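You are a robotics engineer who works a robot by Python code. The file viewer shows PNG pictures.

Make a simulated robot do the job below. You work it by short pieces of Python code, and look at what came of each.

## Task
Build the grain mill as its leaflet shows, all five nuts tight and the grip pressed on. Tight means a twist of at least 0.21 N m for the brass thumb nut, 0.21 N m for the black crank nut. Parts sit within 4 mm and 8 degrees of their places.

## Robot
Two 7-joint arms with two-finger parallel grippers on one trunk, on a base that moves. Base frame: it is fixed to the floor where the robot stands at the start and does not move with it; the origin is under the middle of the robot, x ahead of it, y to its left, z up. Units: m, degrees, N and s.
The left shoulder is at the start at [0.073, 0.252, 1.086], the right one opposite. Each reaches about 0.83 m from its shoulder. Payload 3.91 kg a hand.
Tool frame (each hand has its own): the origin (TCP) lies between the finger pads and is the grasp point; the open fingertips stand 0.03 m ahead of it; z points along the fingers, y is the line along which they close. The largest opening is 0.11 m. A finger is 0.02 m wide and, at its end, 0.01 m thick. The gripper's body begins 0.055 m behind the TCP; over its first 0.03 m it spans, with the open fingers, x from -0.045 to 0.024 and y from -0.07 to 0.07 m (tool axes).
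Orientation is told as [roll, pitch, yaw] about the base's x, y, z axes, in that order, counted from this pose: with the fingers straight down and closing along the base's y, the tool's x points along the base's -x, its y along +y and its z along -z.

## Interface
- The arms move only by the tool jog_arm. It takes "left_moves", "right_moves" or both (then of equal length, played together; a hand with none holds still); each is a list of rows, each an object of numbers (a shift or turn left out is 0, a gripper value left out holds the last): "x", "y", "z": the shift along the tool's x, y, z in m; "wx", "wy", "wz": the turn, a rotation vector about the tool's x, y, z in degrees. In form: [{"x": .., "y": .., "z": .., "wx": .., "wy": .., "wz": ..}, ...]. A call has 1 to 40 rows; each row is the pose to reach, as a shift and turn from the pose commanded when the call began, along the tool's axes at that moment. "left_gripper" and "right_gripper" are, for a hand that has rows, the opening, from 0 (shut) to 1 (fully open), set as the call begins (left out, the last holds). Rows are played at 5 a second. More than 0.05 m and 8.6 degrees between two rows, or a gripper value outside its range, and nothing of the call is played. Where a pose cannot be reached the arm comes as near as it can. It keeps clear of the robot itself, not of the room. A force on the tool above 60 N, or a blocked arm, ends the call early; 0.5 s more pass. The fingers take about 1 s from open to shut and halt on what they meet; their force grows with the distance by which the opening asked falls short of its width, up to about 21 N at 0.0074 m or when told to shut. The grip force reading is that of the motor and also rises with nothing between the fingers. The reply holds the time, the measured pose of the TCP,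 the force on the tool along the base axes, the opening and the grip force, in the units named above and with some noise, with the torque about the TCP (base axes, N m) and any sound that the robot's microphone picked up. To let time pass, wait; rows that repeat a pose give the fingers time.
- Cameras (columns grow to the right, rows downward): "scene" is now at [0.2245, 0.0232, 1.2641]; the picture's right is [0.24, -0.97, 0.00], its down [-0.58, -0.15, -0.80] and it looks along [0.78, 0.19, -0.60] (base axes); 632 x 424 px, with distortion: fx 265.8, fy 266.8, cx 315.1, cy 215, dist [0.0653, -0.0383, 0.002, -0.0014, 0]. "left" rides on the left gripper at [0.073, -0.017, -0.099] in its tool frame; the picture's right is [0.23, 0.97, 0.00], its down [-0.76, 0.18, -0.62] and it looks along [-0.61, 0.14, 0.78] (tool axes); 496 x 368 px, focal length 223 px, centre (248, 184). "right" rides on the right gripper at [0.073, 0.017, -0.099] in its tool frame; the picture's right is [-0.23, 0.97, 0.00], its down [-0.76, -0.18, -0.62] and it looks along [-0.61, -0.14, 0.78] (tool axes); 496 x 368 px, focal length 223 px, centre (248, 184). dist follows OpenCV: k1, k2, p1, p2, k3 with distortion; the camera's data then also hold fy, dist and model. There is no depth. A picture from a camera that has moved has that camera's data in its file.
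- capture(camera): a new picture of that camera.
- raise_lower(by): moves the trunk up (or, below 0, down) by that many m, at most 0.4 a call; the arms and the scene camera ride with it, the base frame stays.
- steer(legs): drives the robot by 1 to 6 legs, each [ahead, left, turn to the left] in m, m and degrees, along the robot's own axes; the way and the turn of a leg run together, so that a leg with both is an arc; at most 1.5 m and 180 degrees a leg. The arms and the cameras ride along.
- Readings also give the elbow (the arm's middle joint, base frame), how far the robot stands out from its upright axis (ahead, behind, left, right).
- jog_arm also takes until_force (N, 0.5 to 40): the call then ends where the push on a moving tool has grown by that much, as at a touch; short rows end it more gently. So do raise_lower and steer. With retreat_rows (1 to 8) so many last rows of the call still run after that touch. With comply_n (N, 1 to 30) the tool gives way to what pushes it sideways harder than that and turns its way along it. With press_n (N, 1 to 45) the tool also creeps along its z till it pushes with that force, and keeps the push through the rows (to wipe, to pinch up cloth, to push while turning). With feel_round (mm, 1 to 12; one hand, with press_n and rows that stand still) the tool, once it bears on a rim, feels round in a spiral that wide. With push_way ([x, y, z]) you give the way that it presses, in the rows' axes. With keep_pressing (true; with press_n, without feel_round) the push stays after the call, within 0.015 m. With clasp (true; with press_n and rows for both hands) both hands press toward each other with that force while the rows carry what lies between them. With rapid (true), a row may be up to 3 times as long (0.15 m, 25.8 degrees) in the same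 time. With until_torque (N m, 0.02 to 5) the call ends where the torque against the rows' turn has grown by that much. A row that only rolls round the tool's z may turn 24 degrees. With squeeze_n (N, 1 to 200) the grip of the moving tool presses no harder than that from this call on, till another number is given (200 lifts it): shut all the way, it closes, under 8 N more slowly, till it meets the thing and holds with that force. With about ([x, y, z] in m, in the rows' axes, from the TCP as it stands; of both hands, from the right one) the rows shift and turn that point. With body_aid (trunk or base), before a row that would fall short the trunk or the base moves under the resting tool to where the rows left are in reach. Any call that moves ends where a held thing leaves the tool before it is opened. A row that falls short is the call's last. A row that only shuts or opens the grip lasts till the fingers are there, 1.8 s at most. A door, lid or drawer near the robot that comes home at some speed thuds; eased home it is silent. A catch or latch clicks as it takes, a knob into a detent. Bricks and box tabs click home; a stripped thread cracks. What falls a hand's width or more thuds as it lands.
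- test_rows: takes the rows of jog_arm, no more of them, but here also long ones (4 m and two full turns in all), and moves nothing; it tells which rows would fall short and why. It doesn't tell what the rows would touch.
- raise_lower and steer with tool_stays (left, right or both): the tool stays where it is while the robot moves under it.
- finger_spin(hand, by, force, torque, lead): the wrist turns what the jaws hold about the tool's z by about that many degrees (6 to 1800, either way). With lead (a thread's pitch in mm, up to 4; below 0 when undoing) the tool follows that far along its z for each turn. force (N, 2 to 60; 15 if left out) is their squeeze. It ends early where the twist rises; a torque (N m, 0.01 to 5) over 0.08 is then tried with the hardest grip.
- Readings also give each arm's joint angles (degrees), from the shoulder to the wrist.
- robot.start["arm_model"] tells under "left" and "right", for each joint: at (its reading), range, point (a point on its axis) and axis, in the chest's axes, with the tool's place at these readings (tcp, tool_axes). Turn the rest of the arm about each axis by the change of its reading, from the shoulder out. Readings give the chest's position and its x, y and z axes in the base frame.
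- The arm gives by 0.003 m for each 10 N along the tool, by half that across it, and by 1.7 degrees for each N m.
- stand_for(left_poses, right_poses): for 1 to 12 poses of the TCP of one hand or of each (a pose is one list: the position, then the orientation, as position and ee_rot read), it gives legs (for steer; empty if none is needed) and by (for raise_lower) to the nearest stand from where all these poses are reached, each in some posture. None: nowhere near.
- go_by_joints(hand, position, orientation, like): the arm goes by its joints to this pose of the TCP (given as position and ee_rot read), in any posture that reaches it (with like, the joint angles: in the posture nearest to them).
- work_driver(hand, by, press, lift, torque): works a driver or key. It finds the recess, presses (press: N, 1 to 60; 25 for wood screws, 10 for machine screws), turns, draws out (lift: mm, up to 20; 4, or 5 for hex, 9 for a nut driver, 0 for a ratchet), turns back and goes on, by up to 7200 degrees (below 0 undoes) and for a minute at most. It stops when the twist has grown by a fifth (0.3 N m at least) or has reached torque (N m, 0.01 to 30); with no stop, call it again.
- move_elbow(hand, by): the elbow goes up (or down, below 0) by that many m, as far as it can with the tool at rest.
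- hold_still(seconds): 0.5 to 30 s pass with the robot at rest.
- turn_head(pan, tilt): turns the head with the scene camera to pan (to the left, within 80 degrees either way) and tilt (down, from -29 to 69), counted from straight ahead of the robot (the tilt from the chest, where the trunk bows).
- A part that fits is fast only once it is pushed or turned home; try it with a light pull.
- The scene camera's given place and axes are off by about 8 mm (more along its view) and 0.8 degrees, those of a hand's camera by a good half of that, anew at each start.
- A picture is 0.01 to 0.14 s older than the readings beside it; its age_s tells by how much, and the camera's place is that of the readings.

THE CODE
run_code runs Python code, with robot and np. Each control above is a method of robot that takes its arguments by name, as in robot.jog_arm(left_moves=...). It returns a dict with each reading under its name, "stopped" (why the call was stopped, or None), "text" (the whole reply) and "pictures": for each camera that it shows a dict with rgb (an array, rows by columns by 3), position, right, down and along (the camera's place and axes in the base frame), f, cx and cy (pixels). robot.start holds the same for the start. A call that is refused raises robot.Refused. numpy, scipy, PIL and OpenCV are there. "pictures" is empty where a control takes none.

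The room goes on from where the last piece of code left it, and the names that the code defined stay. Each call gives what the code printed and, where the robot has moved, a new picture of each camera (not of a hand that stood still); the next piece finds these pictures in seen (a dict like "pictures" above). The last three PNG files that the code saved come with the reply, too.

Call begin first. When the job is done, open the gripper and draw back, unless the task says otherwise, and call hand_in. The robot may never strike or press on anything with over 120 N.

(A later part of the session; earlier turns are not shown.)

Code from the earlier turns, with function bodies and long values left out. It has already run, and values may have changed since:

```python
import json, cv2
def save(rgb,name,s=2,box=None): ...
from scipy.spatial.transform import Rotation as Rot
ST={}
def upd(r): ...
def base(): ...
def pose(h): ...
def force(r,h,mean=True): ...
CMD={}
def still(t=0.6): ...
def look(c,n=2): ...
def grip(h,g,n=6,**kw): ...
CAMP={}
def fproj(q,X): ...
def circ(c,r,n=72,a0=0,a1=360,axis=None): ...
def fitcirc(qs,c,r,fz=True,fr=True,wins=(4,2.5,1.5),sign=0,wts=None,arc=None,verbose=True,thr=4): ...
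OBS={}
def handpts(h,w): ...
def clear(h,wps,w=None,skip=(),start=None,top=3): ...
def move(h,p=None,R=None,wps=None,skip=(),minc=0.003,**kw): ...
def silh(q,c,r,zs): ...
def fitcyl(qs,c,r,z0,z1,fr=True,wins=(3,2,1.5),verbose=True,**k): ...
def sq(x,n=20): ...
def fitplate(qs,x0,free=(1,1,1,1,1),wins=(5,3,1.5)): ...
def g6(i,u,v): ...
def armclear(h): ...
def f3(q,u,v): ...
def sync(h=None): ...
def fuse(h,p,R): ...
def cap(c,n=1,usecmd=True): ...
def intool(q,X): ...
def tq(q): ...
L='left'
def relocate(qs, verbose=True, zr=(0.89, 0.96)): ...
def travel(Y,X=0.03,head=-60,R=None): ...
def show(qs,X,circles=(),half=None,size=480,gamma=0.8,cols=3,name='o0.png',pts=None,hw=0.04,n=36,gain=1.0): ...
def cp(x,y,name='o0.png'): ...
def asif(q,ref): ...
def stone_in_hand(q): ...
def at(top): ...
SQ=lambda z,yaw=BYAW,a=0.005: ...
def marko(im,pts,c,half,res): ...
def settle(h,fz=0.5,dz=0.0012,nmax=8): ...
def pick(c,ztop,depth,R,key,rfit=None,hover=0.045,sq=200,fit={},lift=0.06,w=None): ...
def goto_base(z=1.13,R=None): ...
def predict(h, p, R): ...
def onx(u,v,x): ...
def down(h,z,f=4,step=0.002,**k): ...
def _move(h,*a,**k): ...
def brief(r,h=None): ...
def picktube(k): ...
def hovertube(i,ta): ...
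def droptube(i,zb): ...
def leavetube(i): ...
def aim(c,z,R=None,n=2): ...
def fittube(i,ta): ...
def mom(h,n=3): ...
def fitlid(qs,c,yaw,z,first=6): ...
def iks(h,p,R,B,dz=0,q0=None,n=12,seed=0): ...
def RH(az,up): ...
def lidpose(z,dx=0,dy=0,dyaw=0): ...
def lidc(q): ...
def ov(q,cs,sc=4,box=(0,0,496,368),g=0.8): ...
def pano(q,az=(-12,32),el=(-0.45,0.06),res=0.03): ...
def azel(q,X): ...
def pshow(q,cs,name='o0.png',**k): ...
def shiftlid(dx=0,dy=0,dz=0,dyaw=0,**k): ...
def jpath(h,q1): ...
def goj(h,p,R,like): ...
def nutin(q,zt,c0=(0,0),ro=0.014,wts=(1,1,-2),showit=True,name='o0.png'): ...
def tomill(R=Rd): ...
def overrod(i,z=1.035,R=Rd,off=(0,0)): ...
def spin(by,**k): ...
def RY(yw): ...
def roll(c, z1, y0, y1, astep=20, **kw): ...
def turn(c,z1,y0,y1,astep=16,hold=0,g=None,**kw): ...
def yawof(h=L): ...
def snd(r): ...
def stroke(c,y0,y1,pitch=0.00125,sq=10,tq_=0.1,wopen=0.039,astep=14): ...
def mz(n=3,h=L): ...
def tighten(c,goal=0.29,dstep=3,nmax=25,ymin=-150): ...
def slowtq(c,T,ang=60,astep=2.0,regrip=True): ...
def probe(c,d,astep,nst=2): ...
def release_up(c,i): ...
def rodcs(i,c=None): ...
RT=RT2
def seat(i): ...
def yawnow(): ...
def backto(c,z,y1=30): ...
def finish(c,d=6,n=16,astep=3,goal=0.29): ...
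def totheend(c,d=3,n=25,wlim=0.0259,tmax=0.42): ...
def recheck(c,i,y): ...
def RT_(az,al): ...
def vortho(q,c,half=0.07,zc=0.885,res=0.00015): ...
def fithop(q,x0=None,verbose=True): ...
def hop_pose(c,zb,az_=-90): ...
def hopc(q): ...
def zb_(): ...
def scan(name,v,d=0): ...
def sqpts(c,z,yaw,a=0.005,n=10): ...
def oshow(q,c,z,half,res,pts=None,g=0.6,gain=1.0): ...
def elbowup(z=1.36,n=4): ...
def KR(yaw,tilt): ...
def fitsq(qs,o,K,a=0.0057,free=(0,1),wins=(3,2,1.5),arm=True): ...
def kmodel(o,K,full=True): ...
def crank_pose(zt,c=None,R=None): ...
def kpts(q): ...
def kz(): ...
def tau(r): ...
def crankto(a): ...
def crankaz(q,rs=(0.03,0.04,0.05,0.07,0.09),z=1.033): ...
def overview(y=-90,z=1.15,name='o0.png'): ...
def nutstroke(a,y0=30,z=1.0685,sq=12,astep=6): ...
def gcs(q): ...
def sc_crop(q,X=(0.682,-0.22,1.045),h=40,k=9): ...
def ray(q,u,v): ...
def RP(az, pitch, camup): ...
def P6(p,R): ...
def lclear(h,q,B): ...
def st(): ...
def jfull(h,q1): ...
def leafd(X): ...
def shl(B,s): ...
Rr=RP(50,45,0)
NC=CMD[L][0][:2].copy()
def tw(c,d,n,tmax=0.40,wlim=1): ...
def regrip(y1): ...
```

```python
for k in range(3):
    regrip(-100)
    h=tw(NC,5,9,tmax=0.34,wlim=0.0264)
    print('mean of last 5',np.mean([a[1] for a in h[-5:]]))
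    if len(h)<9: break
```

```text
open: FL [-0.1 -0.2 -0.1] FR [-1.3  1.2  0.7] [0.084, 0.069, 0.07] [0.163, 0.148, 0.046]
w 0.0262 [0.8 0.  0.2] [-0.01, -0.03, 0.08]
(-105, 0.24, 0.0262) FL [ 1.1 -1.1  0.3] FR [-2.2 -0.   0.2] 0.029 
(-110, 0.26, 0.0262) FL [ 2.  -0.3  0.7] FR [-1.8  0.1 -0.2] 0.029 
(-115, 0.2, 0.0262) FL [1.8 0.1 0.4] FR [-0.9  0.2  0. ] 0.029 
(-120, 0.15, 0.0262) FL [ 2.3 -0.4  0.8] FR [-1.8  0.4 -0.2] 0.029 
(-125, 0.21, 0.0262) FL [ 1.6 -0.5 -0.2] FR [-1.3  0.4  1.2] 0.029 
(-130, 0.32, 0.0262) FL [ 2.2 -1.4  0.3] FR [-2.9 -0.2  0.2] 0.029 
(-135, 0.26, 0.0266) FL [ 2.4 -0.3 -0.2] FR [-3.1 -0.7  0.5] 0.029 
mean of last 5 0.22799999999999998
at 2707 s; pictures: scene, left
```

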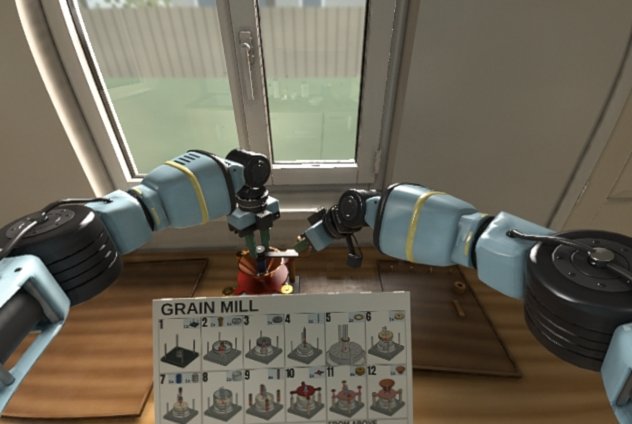

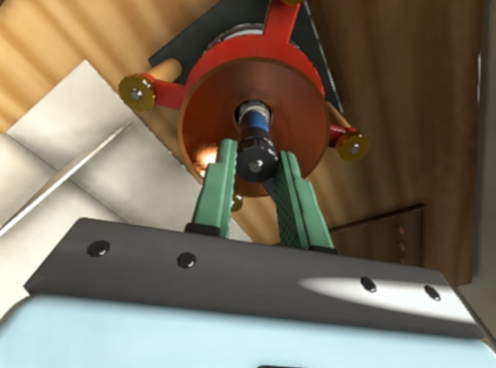

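```python
regrip(-125)
h=tw(NC,3,9,tmax=0.38,wlim=0.0265)
print([still(0.5)['left_moment'][2] for i in range(3)],mom('right',2))
```

```text
open: FL [-0.2  0.6  0.5] FR [-1.  -0.1 -0.1] [0.085, 0.07, 0.07] [0.163, 0.148, 0.045]
w 0.0258 [ 0.7 -0.5  0.4] [-0.02, 0.01, 0.06]
(-128, 0.33, 0.0261) FL [ 1.1 -1.5  1.1] FR [-1.7  0.7  0.2] 0.029 
(-131, 0.31, 0.0263) FL [ 3.7  0.1 -0.5] FR [-3.7  1.   0.5] 0.029 
(-134, 0.28, 0.0266) FL [ 2.3 -0.6 -0.5] FR [-2.5  0.3 -0.4] 0.029 
[0.22, 0.24, 0.22] (array([-1.95,  0.19, -0.05]), array([-0.074,  0.037,  0.011]))
at 2715 s; pictures: scene
```

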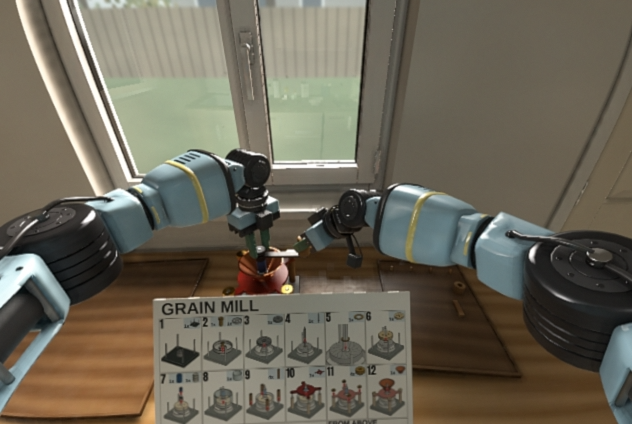

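```python
grip(L,0.33,n=4)
move(L,np.r_[NC,1.0667],RY(yawnow()),skip='all',until_force=3,quiet=True);print(mom(L,2),pose(L)[0])
for y0 in(-122,-125):
    regrip(y0)
    h=tw(NC,4,6,tmax=0.40,wlim=0.0268)
```

```text
(array([-0.01, -0.24,  0.03]), array([-0.022,  0.002,  0.015])) [ 0.6835 -0.1526  1.0654]
open: FL [-0.6 -0.5  0.2] FR [-0.5  0.4 -0.2] [0.082, 0.067, 0.067] [0.163, 0.148, 0.045]
w 0.0254 [ 0.5 -0.8  0.1] [0.01, -0.01, 0.01]
(-126, 0.35, 0.0256) FL [ 1.  -0.5 -0.3] FR [-3.1  0.3  0.7] 0.0291 
(-130, 0.33, 0.0262) FL [ 1.3 -0.7  0.1] FR [-1.8 -0.1  0.1] 0.0291 
(-134, 0.31, 0.0264) FL [ 2.4 -0.5  0.3] FR [-2.7  0.1  0.5] 0.0291 
(-138, 0.26, 0.0269) FL [ 1.  -1.9  0.5] FR [-2.6  0.2  0.7] 0.0291 
open: FL [ 0.3 -0.5  0.5] FR [-0.9 -0.6  0.5] [0.084, 0.069, 0.069] [0.163, 0.148, 0.046]
w 0.0257 [ 0.7 -0.4  0. ] [-0.01, 0.02, 0.04]
(-129, 0.36, 0.0264) FL [ 2.6  0.  -0.1] FR [-3.1  0.8  0.5] 0.0291 
(-133, 0.3, 0.0264) FL [ 1.7 -1.5  1. ] FR [-2.1  0.9 -0.5] 0.0291 
(-137, 0.18, 0.0267) FL [ 0.5 -0.8 -0.3] FR [-1.4  0.7 -0.3] 0.0291 
(-141, 0.22, 0.027) FL [ 1.3 -1.3  0.3] FR [-1.3  0.7 -0.9] 0.0291
at 2730 s; pictures: scene, left
```

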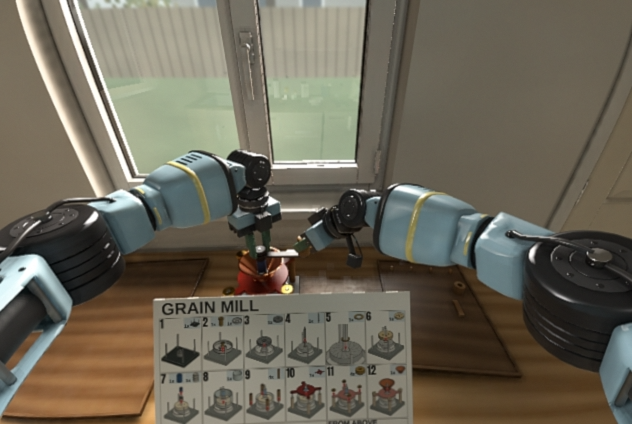

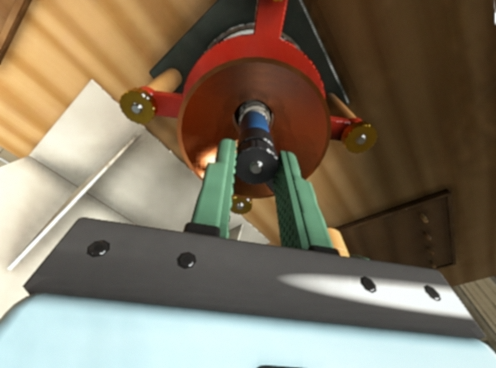

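```python
regrip(-120)
h=tw(NC,3,4,tmax=0.42,wlim=0.0266)
grip(L,0.40,n=5);print(mom(L,2),mom('right',3))
move(L,np.r_[NC,1.125],RY(-120),skip='all',step=0.008)
move(L,[0.683,-0.16,1.125],RY(-100),skip='all',step=0.008,grip=0.8,quiet=True)
def meas(n=3):
    q=look(L,n)
    a,_=fitcirc([q],[0.683,-0.1535,1.014],0.0565,fz=False,fr=False,verbose=False)
    best=None
    b,_=fitcirc([q],[0.683,-0.1555,1.0485],0.0131,fz=False,fr=False,wins=(5,3,2,1.5),verbose=False)
    print('rim',a.round(4),'nut',b.round(4),'diff mm',((b-a)[:2]*1000).round(1));return q,a,b
q,a,b=meas()
im=oshow(q,[0.683,-0.19],1.0485,0.1,0.00025,circ(b,0.0131,24),g=0.6);save(im,'s0.png',1)
```

```text
open: FL [ 0.3 -0.7 -0.1] FR [-0.7  0.3 -0.3] [0.08, 0.065, 0.066] [0.163, 0.148, 0.046]
w 0.0254 [ 0.4 -0.6 -0.2] [0.02, 0.01, 0.07]
(-123, 0.39, 0.0253) FL [ 2.  -1.1  0. ] FR [-4.2 -0.4  0.8] 0.029 
(-126, 0.37, 0.0257) FL [ 3.  -1.   1.1] FR [-4.1 -0.1  0.6] 0.029 
(-129, 0.28, 0.026) FL [ 1.5 -1.7  0.9] FR [-2.5 -0.4  0.3] 0.029 
(-132, 0.34, 0.0264) FL [ 2.1 -0.4  0.1] FR [-3.1 -0.4 -0.2] 0.029 
(array([0.09, 0.21, 0.1 ]), array([ 0.001, -0.018,  0.01 ])) (array([-0.26, -0.4 ,  0.28]), array([-0.028,  0.036, -0.033]))
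left p [ 0.6826 -0.1534  1.1256] rot [   0.1    0.1 -120.1] F [-0.4 -0.2  0.7] M [ 0.02 -0.    0.  ] w 0.0445 gf 0.2 elb [0.42 0.01 1.28] q [105  22 -87  48  90 -96 -82]
rim [ 0.6831 -0.1537  1.014 ] nut [ 0.6845 -0.1528  1.0485] diff mm [1.4 0.9]
at 2743 s; pictures: scene, left, s0.png
```

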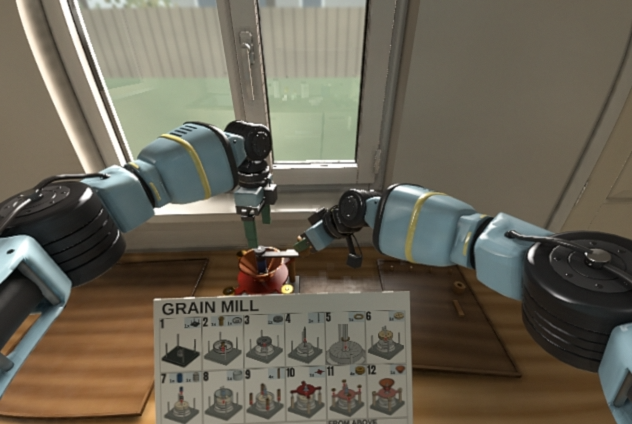

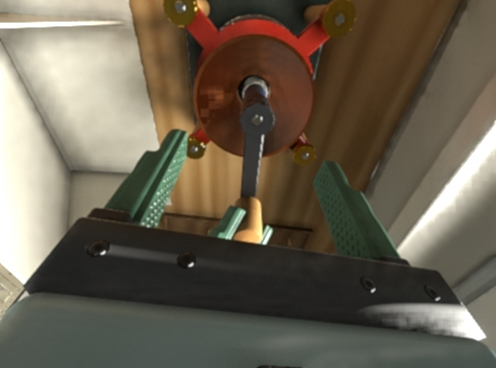

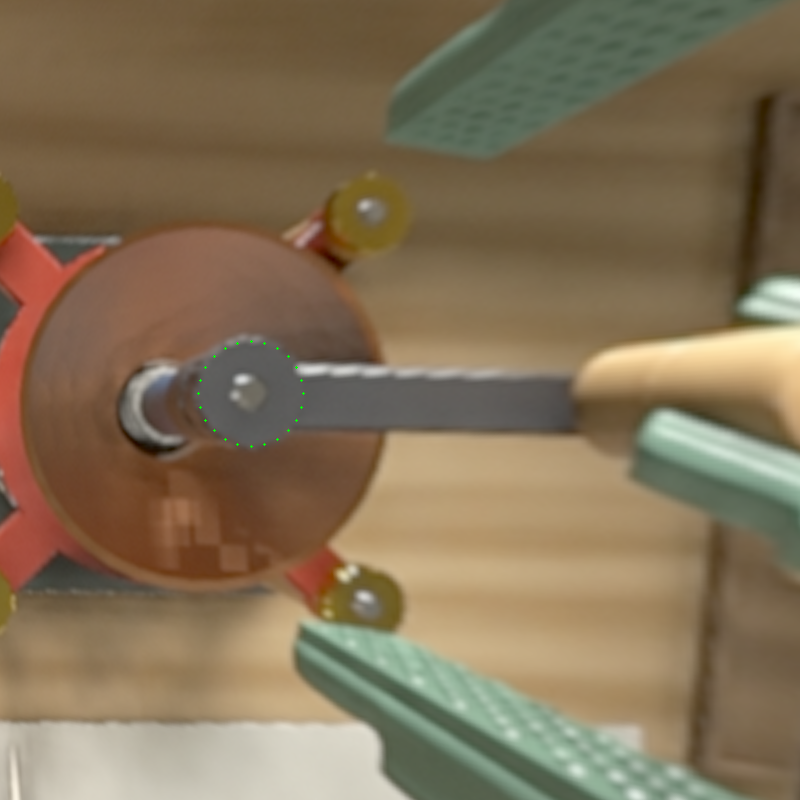

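```python
grip('right',0.31,n=5);print(ST['right_gripper_width'],mom('right',2));q,a,b=meas()
grip('right',0.5,n=4)
for i in range(3):
    still(3);q,a,b=meas()
im=oshow(q,[0.683,-0.19],1.0485,0.1,0.00025,circ(b,0.0131,24),g=0.6);save(im,'s0.png',1)
```

```text
0.0338 (array([ 0.25, -0.02, -0.21]), array([ 0.013, -0.009, -0.013]))
rim [ 0.683  -0.1538  1.014 ] nut [ 0.6838 -0.1568  1.0485] diff mm [ 0.9 -3. ]
rim [ 0.683  -0.1539  1.014 ] nut [ 0.6837 -0.1569  1.0485] diff mm [ 0.8 -3. ]
rim [ 0.6829 -0.1538  1.014 ] nut [ 0.6837 -0.1568  1.0485] diff mm [ 0.8 -3. ]
rim [ 0.6829 -0.1539  1.014 ] nut [ 0.6838 -0.1568  1.0485] diff mm [ 0.9 -2.9]
at 2759 s; pictures: scene, right, s0.png
```

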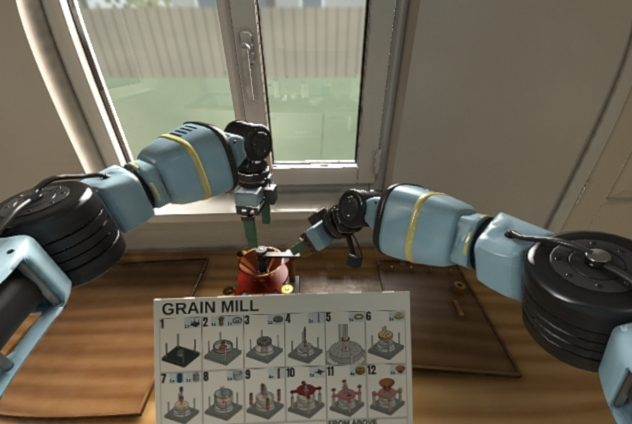

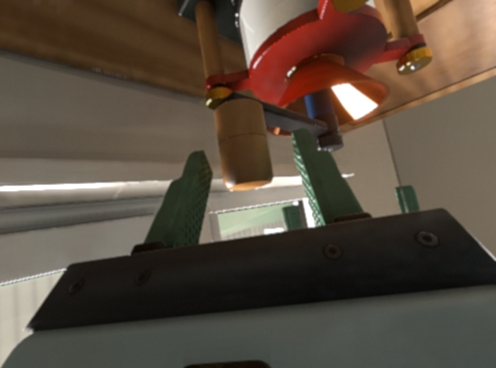

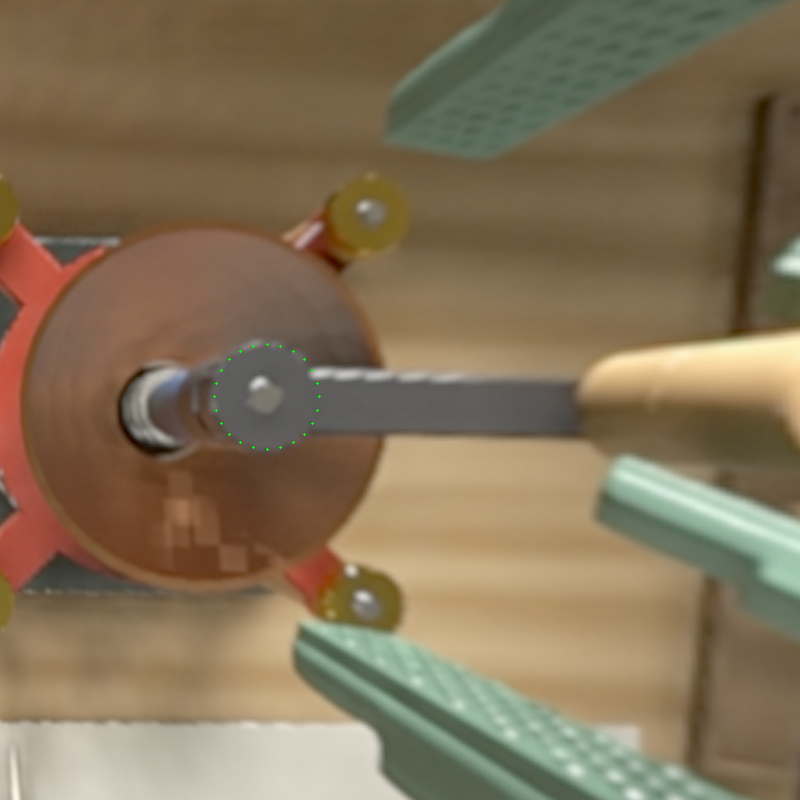

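```python
move('right',CMD['right'][0]-Rr[:,2]*0.07,CMD['right'][1],step=0.008,skip='all',until_force=3)
move('right',[0.60,-0.43,1.22],Rr,step=0.02);print(armclear('right'))
grip(L,1.0,n=3)
QS=[]
for y in(-100,-170,-10,70):
    backto(np.array([0.683,-0.154]),1.14,y) if y!=-100 else None
    R=RY(y);move(L,np.r_[0.683,-0.154,1.14]-R[:,0]*0.015,R,skip='all',quiet=True,step=0.012);QS.append(look(L,3));print(y,armclear(L),ST['left_joint angles'])
    move(L,[0.683,-0.154,1.14],R,skip='all',quiet=True,step=0.012)
cn,rn=fitcirc(QS,[0.6836,-0.157,1.048],0.0131,fr=False,wins=(4,2.5,1.5))
ch,rh=fitcirc(QS,[0.683,-0.1535,1.014],0.0565,wins=(4,2.5,1.5))
ims=[oshow(q,[0.683,-0.154],0.983,0.11,0.0005,np.array([[*r_[:2]] for r_ in RT]),g=0.7) for q in QS]
save(np.vstack([np.hstack(ims[:2]),np.hstack(ims[2:])]),'s0.png',1)
```

```text
right p [ 0.6418 -0.3104  1.1265] rot [  0.3 -45.2  49.8] F [-0.4  0.4  0.7] M [-0.04 -0.04 -0.02] w 0.0548 gf 0.0 elb [ 0.31 -0.59  1.32] q [ 114    6 -114   64  127  -33  -19]
right p [ 0.6007 -0.4313  1.2198] rot [  0.  -44.9  50.1] F [-0.3 -0.7  0.3] M [ 0.03 -0.02  0.02] w 0.0548 gf 0.1 elb [ 0.25 -0.69  1.37] q [ 124   26 -112   78  130  -42  -23]
[0.351, 0.337, 0.187]
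-100 [0.115, 0.1, 0.11] [106.0, 19.5, -87.3, 46.1, 90.9, -97.7, -61.5]
-170 [0.119, 0.104, 0.111] [106.5, 24.2, -87.8, 53.8, 92.4, -97.7, -127.9]
-10 [0.114, 0.099, 0.109] [105.9, 17.2, -87.2, 37.8, 90.1, -97.3, 22.6]
70 [0.115, 0.1, 0.108] [106.4, 22.0, -88.2, 45.4, 91.5, -97.5, 105.5]
circle [ 0.6834 -0.1564  1.0505] D 0.0262 n [44, 52, 49, 52] med 0.54
circle [ 0.6826 -0.1531  1.0146] D 0.1111 n [43, 48, 47, 45] med 0.36
at 2779 s; pictures: scene, right, left, s0.png
```

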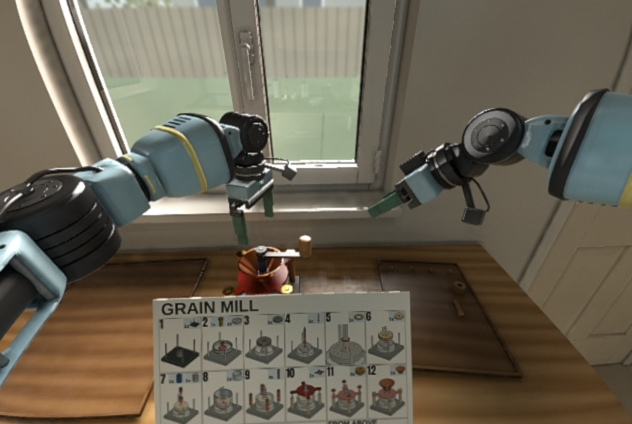

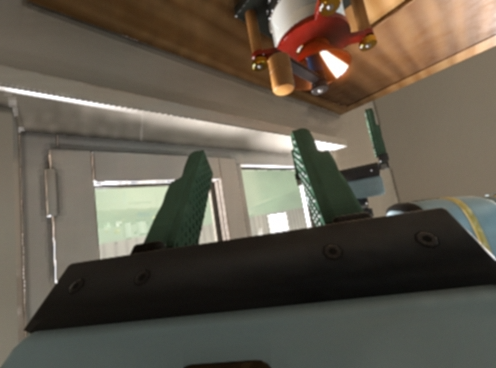

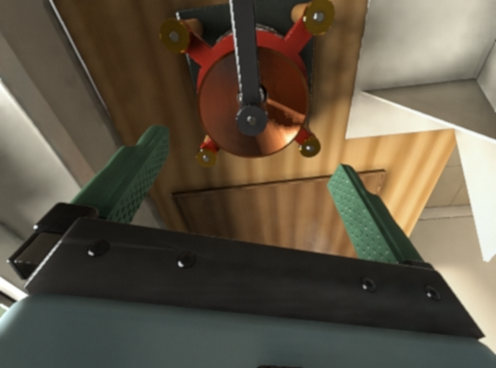

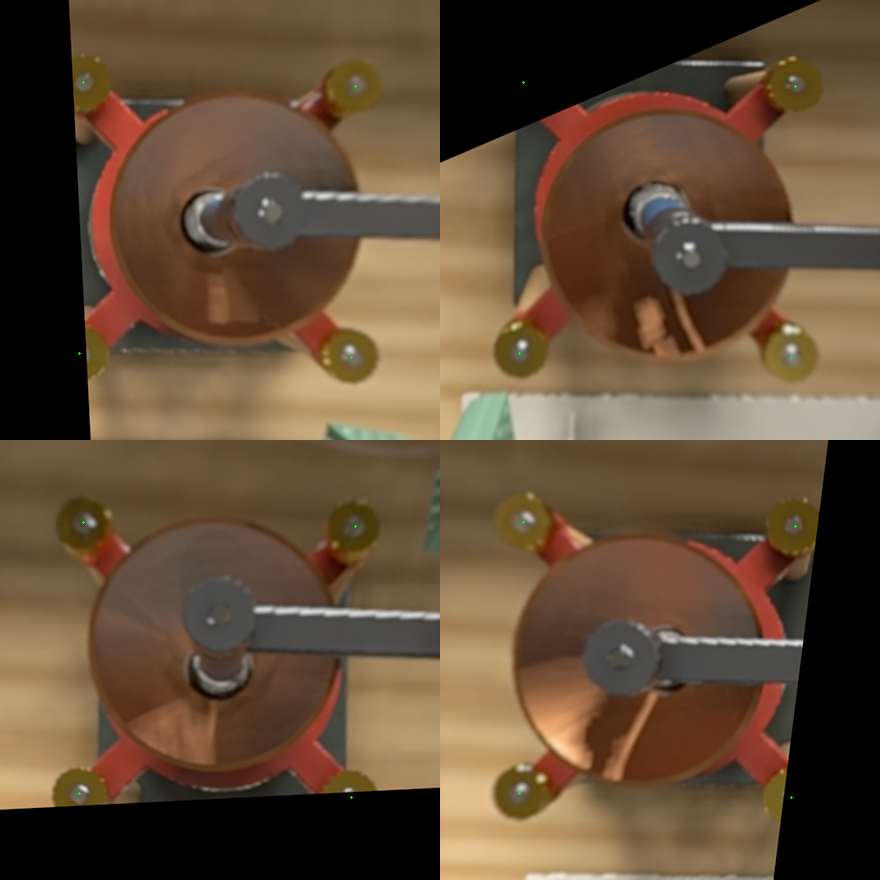

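```python
cn,rn=fitcirc(QS,[0.6834,-0.1564,1.049],0.0133,wins=(3,2,1.5))
for q in QS: fitcirc([q],cn,rn,fz=False,fr=False,wins=(2,1.5))
for i in range(4): fitcirc([q for q in QS if 20<fproj(q,np.array([[RT[i][0],RT[i][1],0.983]]))[0][1]<340],[RT[i][0],RT[i][1],0.983],0.0133,wins=(2.5,1.5))
rows=[]
for z in(1.0475,1.0505):
    ims=[oshow(q,cn[:2],z,0.02,0.00013,circ(cn,rn,24),g=0.6) for q in QS];rows.append(np.hstack(ims))
ims=[oshow(q,[0.683,-0.175],1.034,0.02,0.00013,[[0.683+s*0.009,y] for s in(-1,1) for y in np.arange(-0.195,-0.17,0.003)],g=0.6) for q in QS];rows.append(np.hstack(ims))
save(np.vstack(rows),'s0.png',1)
```

```text
circle [ 0.6834 -0.1563  1.0502] D 0.0269 n [45, 52, 48, 57] med 0.58
circle [ 0.6827 -0.156   1.0502] D 0.0269 n [45] med 0.45
circle [ 0.6839 -0.1565  1.0502] D 0.0269 n [47] med 0.51
circle [ 0.6833 -0.156   1.0502] D 0.0269 n [49] med 0.3
circle [ 0.6834 -0.1563  1.0502] D 0.0269 n [59] med 0.58
circle [ 0.6167 -0.0841  0.982 ] D 0.027 n [58, 51] med 0.28
circle [ 0.6144 -0.2202  0.9815] D 0.0273 n [58, 56] med 0.2
circle [ 0.7499 -0.2212  0.983 ] D 0.0261 n [51, 49, 58] med 0.47
circle [ 0.7523 -0.0841  0.9809] D 0.0265 n [59, 56] med 0.28
at 2779 s; pictures: s0.png
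```

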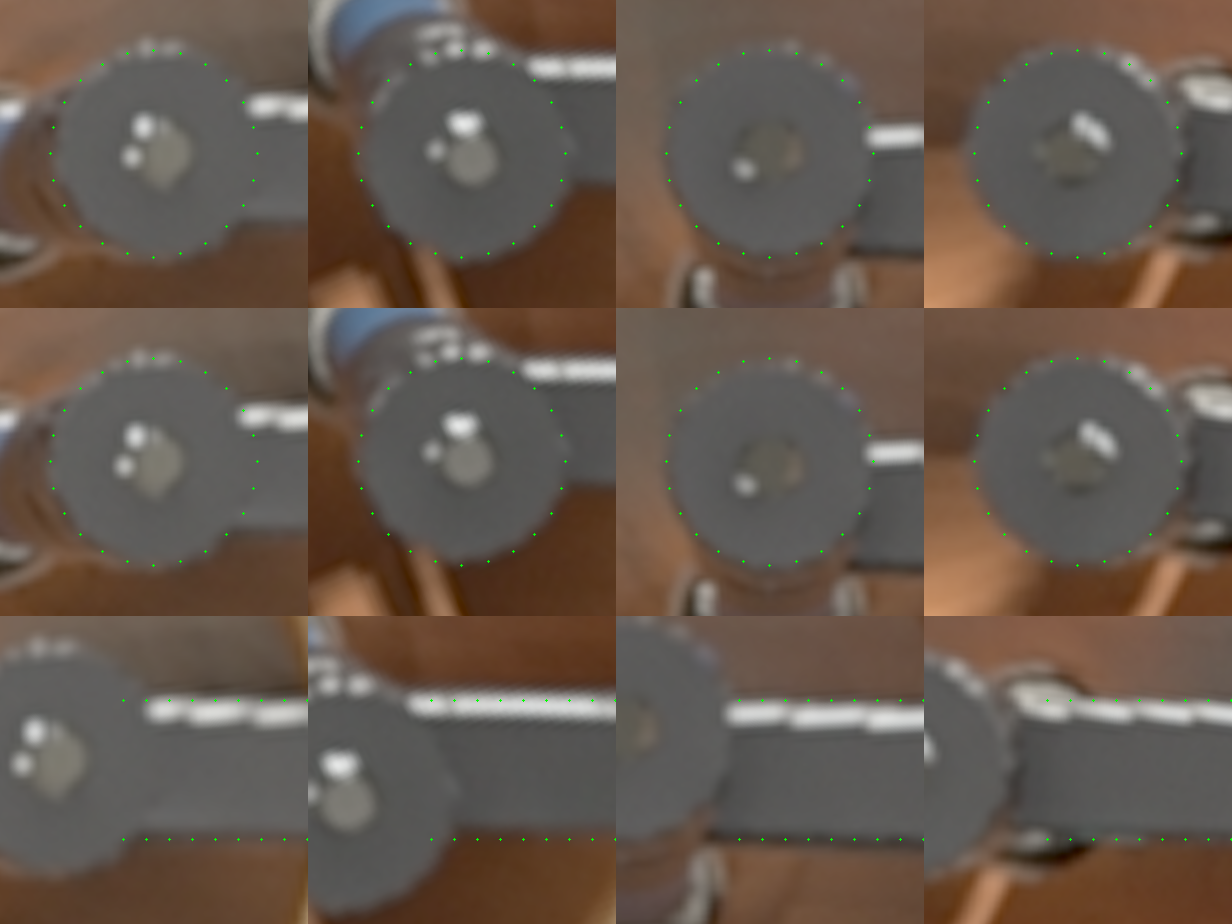

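```python
backto(np.array([0.683,-0.154]),1.14,-70)
Rv=RP(-75,25,0);u=np.array([np.cos(np.radians(-75)),np.sin(np.radians(-75)),0])
camt=np.array([0.683,-0.156,1.040])-u*0.145
pv=camt-Rv@CAMP[L];print(pv)
OBS['blkin']=('c',0.6833,-0.156,0.0145,1.03,1.053)
wps=[([0.68,-0.09,1.16],RP(-72,60,0)),(pv+[0,0,0.08],Rv),(pv,Rv)]
print(clear(L,wps,top=6))
for p,R in wps:
    a=predict(L,np.array(p),R);print(a,lclear(L,a[1],base()))
```

```text
[ 0.6933 -0.1282  1.0648]
[('crankin', 0.0228), ('blkin', 0.0234), ('hopperin', 0.0275), ('shaft', 0.0304), ('sleeve', 0.0355), ('nut0', 0.0527)]
([0.161, 0.146, 0.124], array([ 99.,  46., -75.,  68., 102., -80., -37.]), array([0.39, 0.14, 1.25])) [0.162, 0.147, 0.12]
([0.142, 0.127, 0.07], array([ 77.,  47., -53.,  70., 119., -59., -57.]), array([0.37, 0.15, 1.17])) [0.145, 0.13, 0.072]
([0.133, 0.118, 0.041], array([ 68.,  44., -51.,  66., 119., -56., -65.]), array([0.36, 0.15, 1.13])) [0.128, 0.113, 0.042]
at 2782 s; pictures: scene, left
```

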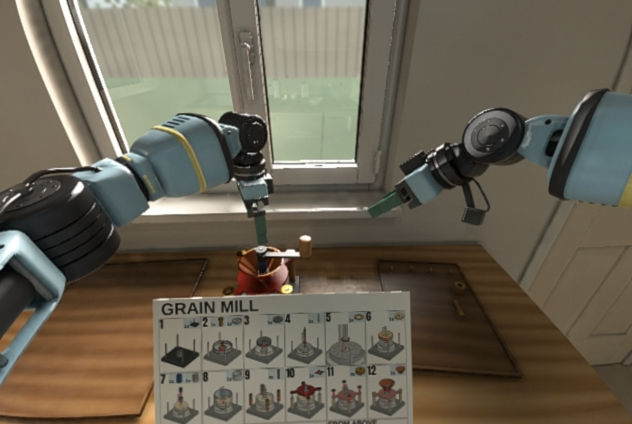

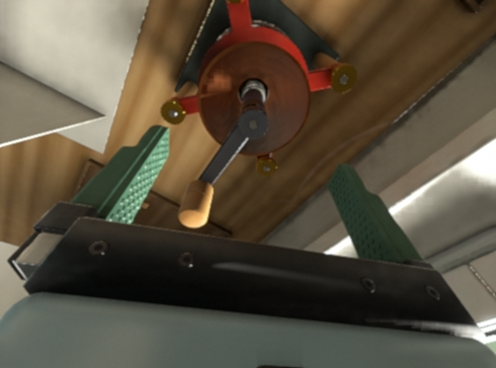

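```python
move(L,wps=wps[:2],step=0.015,until_force=4);print(lclear(L,ST['left_joint angles'],base()))
r=upd(robot.move_elbow(hand=L,by=0.04));still(0.5);sync(L)
a=predict(L,pv,Rv);lc=lclear(L,a[1],base());print(lc);assert min(lc)>0.03
move(L,pv,Rv,step=0.008,until_force=3);print(lclear(L,ST['left_joint angles'],base()))
qv=look(L,6)
def sideview(q,c,u,half=0.04,res=0.0001,zc=1.035,g=0.55):
    s=np.arange(-half,half,res);t=np.array([u[1],-u[0],0])
    S,Z=np.meshgrid(s,-s);P=np.r_[c[:2],zc]+S.reshape(-1,1)*t+Z.reshape(-1,1)*np.array([0,0,1.])
    uv=fproj(q,P).reshape(len(s),len(s),2).astype(np.float32)
    im=cv2.remap(q['rgb'].astype(np.float32),uv[...,0],uv[...,1],cv2.INTER_CUBIC);im=(255*(np.clip(im,0,255)/255)**g).astype(np.uint8).copy()
    for z in np.arange(np.ceil((zc-half)/0.005)*0.005,zc+half,0.005):
        v=int((zc+half-z)/res);cv2.line(im,(0,v),(25,v),(0,255,0),1);cv2.putText(im,'%.3f'%z,(28,v+4),0,0.4,(255,255,0),1)
    return im
save(sideview(qv,[0.6833,-0.156],u),'s0.png',1)
```

```text
left p [ 0.6932 -0.1283  1.1458] rot [  0.3 -64.7 -75.3] F [0.5 0.9 0.7] M [ 0.02 -0.   -0.06] w 0.1095 gf 0.0 elb [0.37 0.16 1.18] q [ 80  48 -59  70 123 -57 -58]
[0.148, 0.133, 0.072]
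[0.146, 0.131, 0.05]
left p [ 0.6915 -0.129   1.064 ] rot [ -0.3 -65.2 -74.8] F [-0.2 -0.9 -0.4] M [ 0.01 -0.01  0.03] w 0.1095 gf 0.0 elb [0.37 0.16 1.18] q [ 82  49 -79  67 142 -47 -75]
[0.151, 0.136, 0.052]
at 2793 s; pictures: scene, left, s0.png
```

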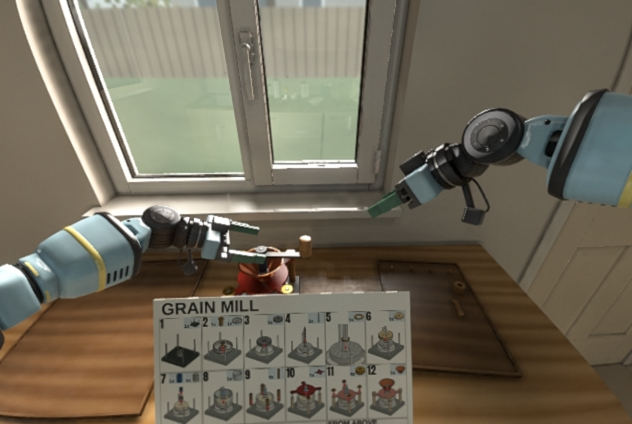

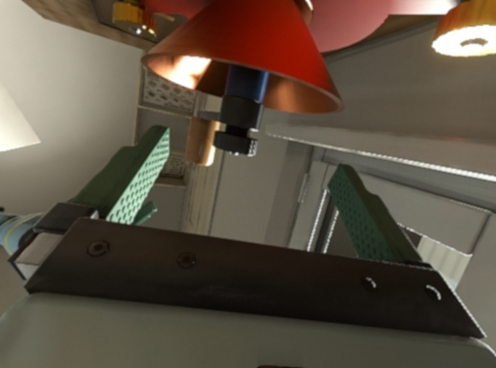

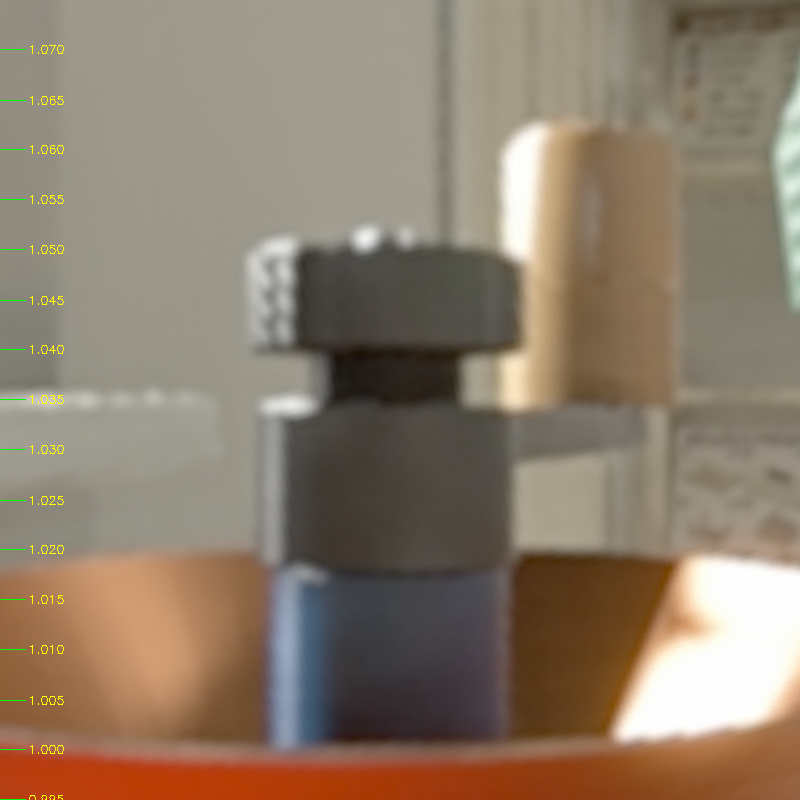

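```python
move(L,wps=[(pv+[0,0,0.08],Rv),([0.68,-0.09,1.17],RP(-72,60,0))],step=0.012,until_force=4);print(lclear(L,ST['left_joint angles'],base()))
a=predict(L,np.array([0.683,-0.154,1.14]),RY(-90));print(a)
move(L,[0.683,-0.154,1.14],RY(-90),step=0.012);print(lclear(L,ST['left_joint angles'],base()))
def meas2(yaws=(-100,80)):
    out=[]
    for y in yaws:
        backto(np.array([0.683,-0.154]),1.15,y);R=RY(y);move(L,np.r_[0.683,-0.154,1.15],R,skip='all',quiet=True,step=0.012)
        q=look(L,4)
        b,_=fitcirc([q],[0.6833,-0.1555,1.0502],0.01345,fz=False,fr=False,wins=(4,2.5,1.5),verbose=False)
        ns=[fitcirc([q],[RT[i][0],RT[i][1],0.982],0.01345,fz=False,fr=False,wins=(2.5,1.5),verbose=False)[0] for i in range(4)]
        m=np.mean(ns,0);print(y,'nuts',[tuple(n[:2].round(4).tolist()) for n in ns],'mid',m.round(4),'black',b.round(4),'diff',((b-m)[:2]*1000).round(1));out.append((b-m)[:2]*1000)
    print('mean',np.mean(out,0).round(2));return q
q=meas2()
```

```text
left p [ 0.6794 -0.0904  1.1712] rot [  0.2 -29.9 -72.3] F [-0.1  0.5  0.1] M [-0.03  0.01 -0.03] w 0.1095 gf 0.0 elb [0.38 0.15 1.3 ] q [113  46 -98  68 117 -72 -40]
[0.195, 0.181, 0.148]
([0.147, 0.132, 0.137], array([ 114.,   21., -107.,   48.,  108.,  -90.,  -53.]), array([0.42, 0.01, 1.32]))
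left p [ 0.6825 -0.1547  1.1399] rot [  0.   -0.2 -90.1] F [ 0.6 -0.8  1.7] M [-0.01  0.    0.01] w 0.1095 gf 0.0 elb [0.42 0.01 1.32] q [ 113   21 -107   47  107  -90  -54]
[0.136, 0.121, 0.125]
Traceback (most recent call last):
  File "code257", line 13, in <module>
    q=meas2()
  File "code257", line 7, in meas2
    backto(np.array([0.683,-0.154]),1.15,y);R=RY(y);move(L,np.r_[0.683,-0.154,1.15],R,skip='all',quiet=True,step=0.012)
    ~~~~~~^^^^^^^^^^^^^^^^^^^^^^^^^^^^^^^^^
  File "code162", line 6, in backto
    y2=y+np.clip(y1-y,-160,160);turn(c,z,y,y2,astep=20);y=y2
                                ~~~~^^^^^^^^^^^^^^^^^^^
  File "code144", line 5, in turn
    r=upd(robot.jog_arm(**a,**kw))
          ~~~~~~~~~~~~~^^^^^^^^^^
Refused: row 1 steps farther than a row can; nothing moved
at 2800 s; pictures: scene, left
```

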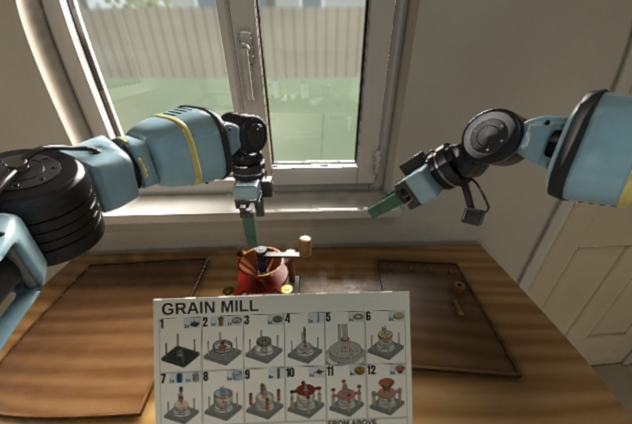

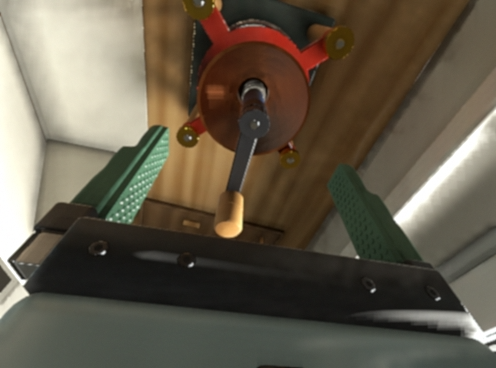

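```python
def meas2(yaws=(-100,80)):
    out=[]
    move(L,[0.683,-0.154,1.15],RY(yawnow()),skip='all',quiet=True,step=0.012)
    for y in yaws:
        while abs(yawnow()-y)>0.5:
            move(L,[0.683,-0.154,1.15],RY(yawnow()+np.clip(y-yawnow(),-120,120)),skip='all',quiet=True)
        R=RY(y);move(L,np.r_[0.683,-0.154,1.15]+R[:,0]*0.01,R,skip='all',quiet=True,step=0.012)
        q=look(L,4)
        b,_=fitcirc([q],[0.6833,-0.1555,1.0502],0.01345,fz=False,fr=False,wins=(4,2.5,1.5),verbose=False)
        ns=[fitcirc([q],[RT[i][0],RT[i][1],0.982],0.01345,fz=False,fr=False,wins=(2.5,1.5),verbose=False)[0] for i in range(4)]
        m=np.mean(ns,0);print(y,'nuts',[tuple(n[:2].round(4).tolist()) for n in ns],'mid',m.round(4),'black',b.round(4),'diff',((b-m)[:2]*1000).round(1));out.append((b-m)[:2]*1000)
    print('mean',np.mean(out,0).round(2));return q
q=meas2((80,-100))
```

```text
80 nuts [(0.6159, -0.0847), (0.6139, -0.2204), (0.7487, -0.2225), (0.7518, -0.0856)] mid [ 0.6826 -0.1533  0.982 ] black [ 0.6832 -0.157   1.0502] diff [ 0.7 -3.7]
-100 nuts [(0.6169, -0.0842), (0.6149, -0.2194), (0.7505, -0.2219), (0.7518, -0.085)] mid [ 0.6835 -0.1526  0.982 ] black [ 0.684  -0.156   1.0502] diff [ 0.5 -3.4]
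mean [ 0.57 -3.55]
at 2815 s; pictures: scene, left
```

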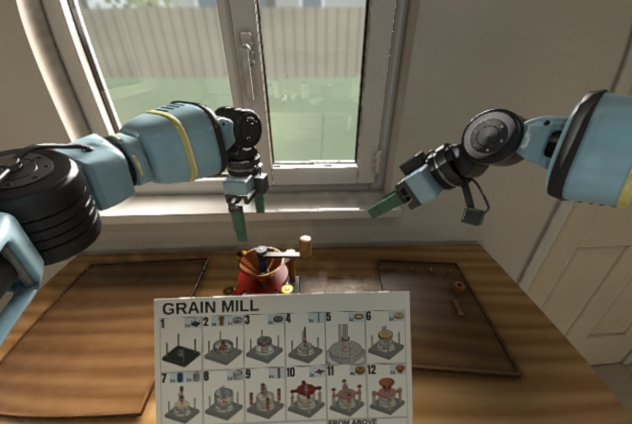

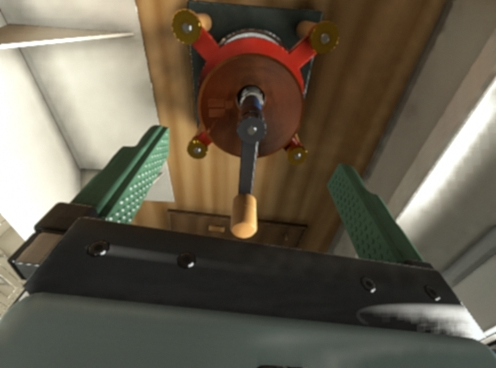

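```python
b0=np.array([0.6836,-0.1563]);Ry=RY(-165)
move(L,np.r_[b0,1.12],RY(-130),skip='all',quiet=True,grip=0.4);move(L,np.r_[b0,1.10],Ry,skip='all',quiet=True);look(L,2)
move(L,np.r_[b0,1.069],Ry,skip='all',step=0.006,until_force=3);print(mom(L,2))
grip(L,0.0,n=8,squeeze_n=18);print(ST['left_gripper_width'],mom(L,2))
z=CMD[L][0][2]
for y in(-0.1545,-0.153,-0.1515,-0.150):
    move(L,[0.683,y,z],Ry,skip='all',quiet=True);F,M=mom(L,2);print(y,F.round(2),M.round(3))
    if np.linalg.norm(F[:2])>2.5: break
```

```text
left p [ 0.6847 -0.1555  1.0701] rot [   0.1    0.  -165.1] F [ 0.4 -0.6 -1.2] M [-0.01 -0.04  0.  ] w 0.0443 gf 0.1 elb [0.42 0.01 1.28] q [ 106   22 -104   49  102  -85 -127]
(array([-0.01,  0.25,  0.13]), array([0.002, 0.018, 0.005]))
0.0253 (array([-0.03,  0.21,  0.03]), array([-0.007, -0.009,  0.005]))
-0.1545 [ 0.58 -0.73  0.11] [-0.142  0.056  0.   ]
-0.153 [ 0.12 -1.2  -0.14] [-0.187 -0.053 -0.025]
-0.1515 [ 0.28 -1.37 -0.01] [-0.23  -0.024 -0.03 ]
-0.15 [ 0.52 -2.18  0.28] [-0.248 -0.022  0.035]
at 2830 s; pictures: scene, left
```

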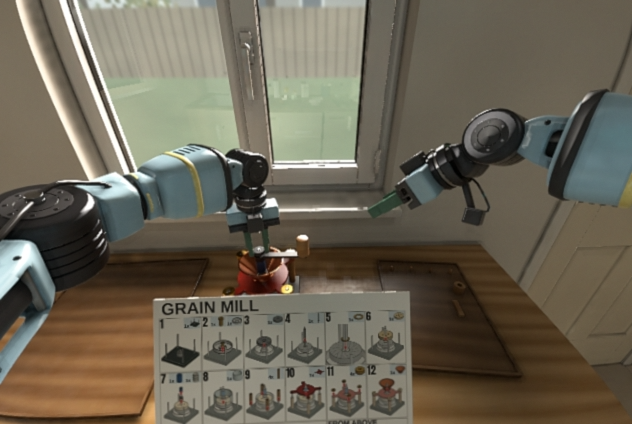

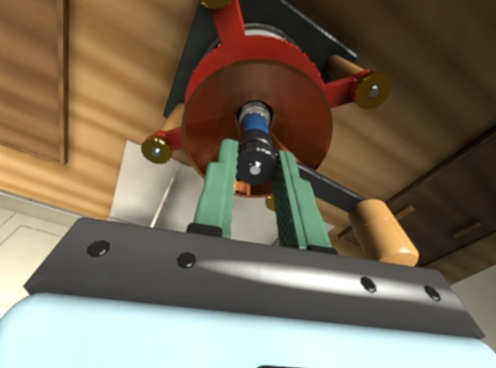

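```python
move(L,[0.683,-0.1525,z],Ry,skip='all',quiet=True);print(mom(L,2))
grip(L,0.0,n=4,squeeze_n=4);print(ST['left_gripper_width'],mom(L,1))
grip(L,0.27,n=4);grip(L,0.42,n=4);print(ST['left_gripper_width'],mom(L,1))
move(L,[0.683,-0.154,1.15],Ry,skip='all',quiet=True,step=0.008);grip(L,1.0,n=3,squeeze_n=200)
q=meas2((-100,80))
```

```text
(array([0.2 , 0.25, 0.48]), array([ 0.03 ,  0.05 , -0.015]))
0.0255 (array([-0.19, -0.13, -0.2 ]), array([-0.013, -0.018,  0.03 ]))
0.0467 (array([-0.18, -0.41,  0.35]), array([-0.023,  0.022,  0.05 ]))
-100 nuts [(0.6162, -0.0839), (0.6145, -0.2196), (0.7502, -0.2216), (0.7517, -0.0852)] mid [ 0.6832 -0.1526  0.982 ] black [ 0.684  -0.1563  1.0502] diff [ 0.8 -3.7]
80 nuts [(0.6159, -0.0839), (0.614, -0.2195), (0.7484, -0.222), (0.7523, -0.085)] mid [ 0.6827 -0.1526  0.982 ] black [ 0.6837 -0.1568  1.0502] diff [ 1.1 -4.2]
mean [ 0.93 -3.97]
at 2851 s; pictures: scene, left
```

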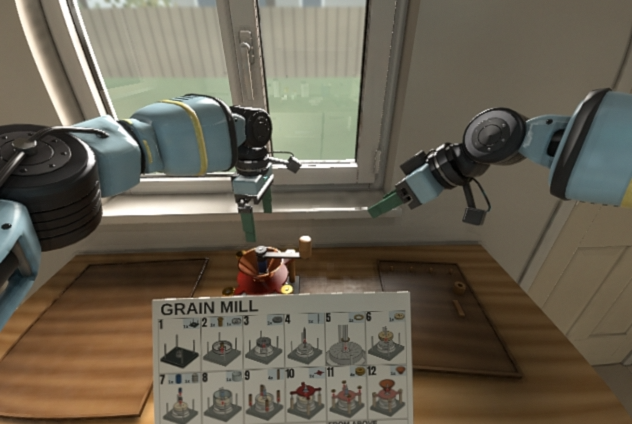

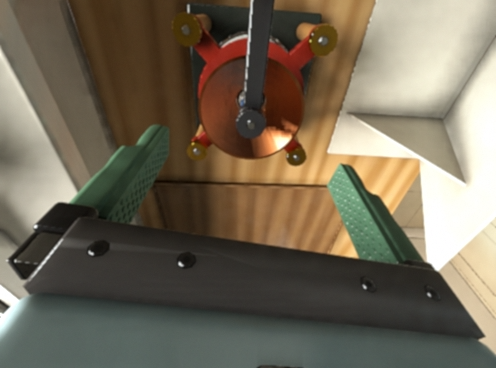

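```python
def tiltpose(off,yaw,z=1.069,zp=0.915):
    # hand pose for a shaft whose top is off by 'off', turned about the bush
    c0=np.array([0.6830,-0.1526]);a=np.array([-off[1],off[0],0])/(1.05-zp);Rq=Rot.from_rotvec(a).as_matrix()
    return np.r_[c0,zp]+Rq@np.array([0,0,z-zp]),Rq@RY(yaw)
def reseat(offs,yaw=-165,start=(0.0009,-0.0038)):
    p,R=tiltpose(start,yaw)
    move(L,[0.683,-0.154,1.15],RY(yawnow()),skip='all',quiet=True,grip=0.4)
    while abs(yawnow()-yaw)>0.5: move(L,[0.683,-0.154,1.15],RY(yawnow()+np.clip(yaw-yawnow(),-120,120)),skip='all',quiet=True)
    move(L,p+[0,0,0.03],R,skip='all',quiet=True);look(L,2)
    move(L,p,R,skip='all',step=0.006,until_force=3,quiet=True)
    grip(L,0.0,n=8,squeeze_n=18);print(ST['left_gripper_width'],mom(L,1))
    for o in offs:
        p,R=tiltpose(o,yaw);move(L,p,R,skip='all',quiet=True,step=0.001);F,M=mom(L,2);print(o,F.round(2),M.round(3))
        if np.linalg.norm(F[:2])>3: break
    grip(L,0.0,n=4,squeeze_n=4);grip(L,0.27,n=4);grip(L,0.42,n=4)
    move(L,[0.683,-0.154,1.15],RY(yaw),skip='all',quiet=True,step=0.008);grip(L,1.0,n=3,squeeze_n=200)
reseat([(0,0),(-0.0005,0.003),(-0.0005,0),(-0.0005,-0.002)])
q=meas2((-100,80))
```

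```text
0.0254 (array([ 0.3 , -0.16,  0.08]), array([0.004, 0.014, 0.02 ]))
(0, 0) [0.66 0.18 0.08] [0.001 0.074 0.   ]
(-0.0005, 0.003) [ 0.2  -0.59  0.06] [0.02  0.016 0.01 ]
(-0.0005, 0) [-0.07 -0.09 -0.28] [-0.024 -0.007 -0.015]
(-0.0005, -0.002) [ 0.54 -0.19  0.02] [-0.028  0.042  0.034]
-100 nuts [(0.6165, -0.0841), (0.6144, -0.2194), (0.7502, -0.2216), (0.7514, -0.0853)] mid [ 0.6831 -0.1526  0.982 ] black [ 0.6836 -0.1563  1.0502] diff [ 0.5 -3.7]
80 nuts [(0.6157, -0.0843), (0.6136, -0.2202), (0.7489, -0.2227), (0.7522, -0.086)] mid [ 0.6826 -0.1533  0.982 ] black [ 0.6829 -0.1572  1.0502] diff [ 0.3 -3.9]
mean [ 0.4  -3.82]
at 2893 s; pictures: scene
```

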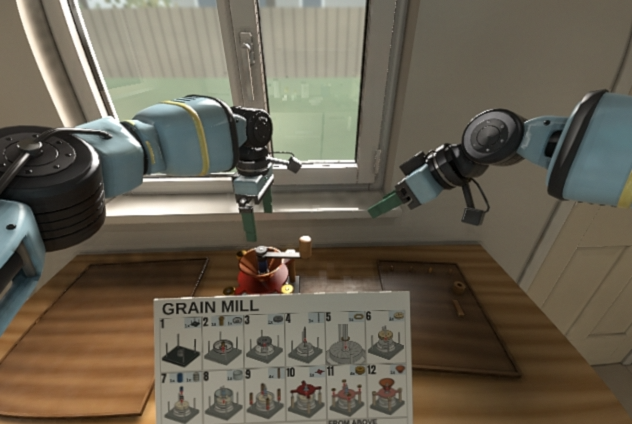

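```python
def reseat2(seq,yaw=-165,start=(0.0004,-0.0038)):
    p,R=tiltpose(start,yaw)
    move(L,[0.683,-0.154,1.15],RY(yawnow()),skip='all',quiet=True,grip=0.4)
    while abs(yawnow()-yaw)>0.5: move(L,[0.683,-0.154,1.15],RY(yawnow()+np.clip(yaw-yawnow(),-120,120)),skip='all',quiet=True)
    move(L,p+[0,0,0.03],R,skip='all',quiet=True);look(L,2)
    move(L,p,R,skip='all',step=0.006,until_force=3,quiet=True)
    grip(L,0.0,n=8,squeeze_n=18);print(ST['left_gripper_width'],mom(L,1))
    for o,sh in seq:
        p,R=tiltpose(o,yaw);move(L,p+np.array(sh),R,skip='all',quiet=True,step=0.001);F,M=mom(L,2);print(o,sh,F.round(2),M.round(3))
        if np.linalg.norm(F[:2])>3: break
    grip(L,0.0,n=4,squeeze_n=4);grip(L,0.27,n=4);grip(L,0.42,n=4)
    move(L,[0.683,-0.154,1.15],RY(yaw),skip='all',quiet=True,step=0.008);grip(L,1.0,n=3,squeeze_n=200)
reseat2([((0,0),(0,0,0)),((0,0.002),(0,-0.002,0)),((0,0.004),(0,-0.004,0)),((0,0.001),(0,-0.003,0))])
q=meas2((-100,80))
```

```text
0.0252 (array([-0.4 , -0.06,  0.04]), array([-0.035, -0.019, -0.02 ]))
(0, 0) (0, 0, 0) [ 0.46 -0.42  0.05] [-0.079  0.066 -0.015]
(0, 0.002) (0, -0.002, 0) [0.32 0.93 0.3 ] [ 0.198  0.053 -0.015]
(0, 0.004) (0, -0.004, 0) [ 0.12  1.24 -0.45] [ 0.252  0.059 -0.01 ]
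(0, 0.001) (0, -0.003, 0) [-0.08  0.52  0.29] [ 0.167  0.048 -0.025]
-100 nuts [(0.617, -0.0847), (0.6146, -0.2198), (0.7502, -0.2217), (0.752, -0.086)] mid [ 0.6835 -0.153   0.982 ] black [ 0.6838 -0.1562  1.0502] diff [ 0.3 -3.2]
80 nuts [(0.6157, -0.0843), (0.6138, -0.2201), (0.7491, -0.2223), (0.7521, -0.0856)] mid [ 0.6827 -0.1531  0.982 ] black [ 0.6828 -0.1573  1.0502] diff [ 0.2 -4.2]
mean [ 0.25 -3.66]
at 2933 s; pictures: scene
```

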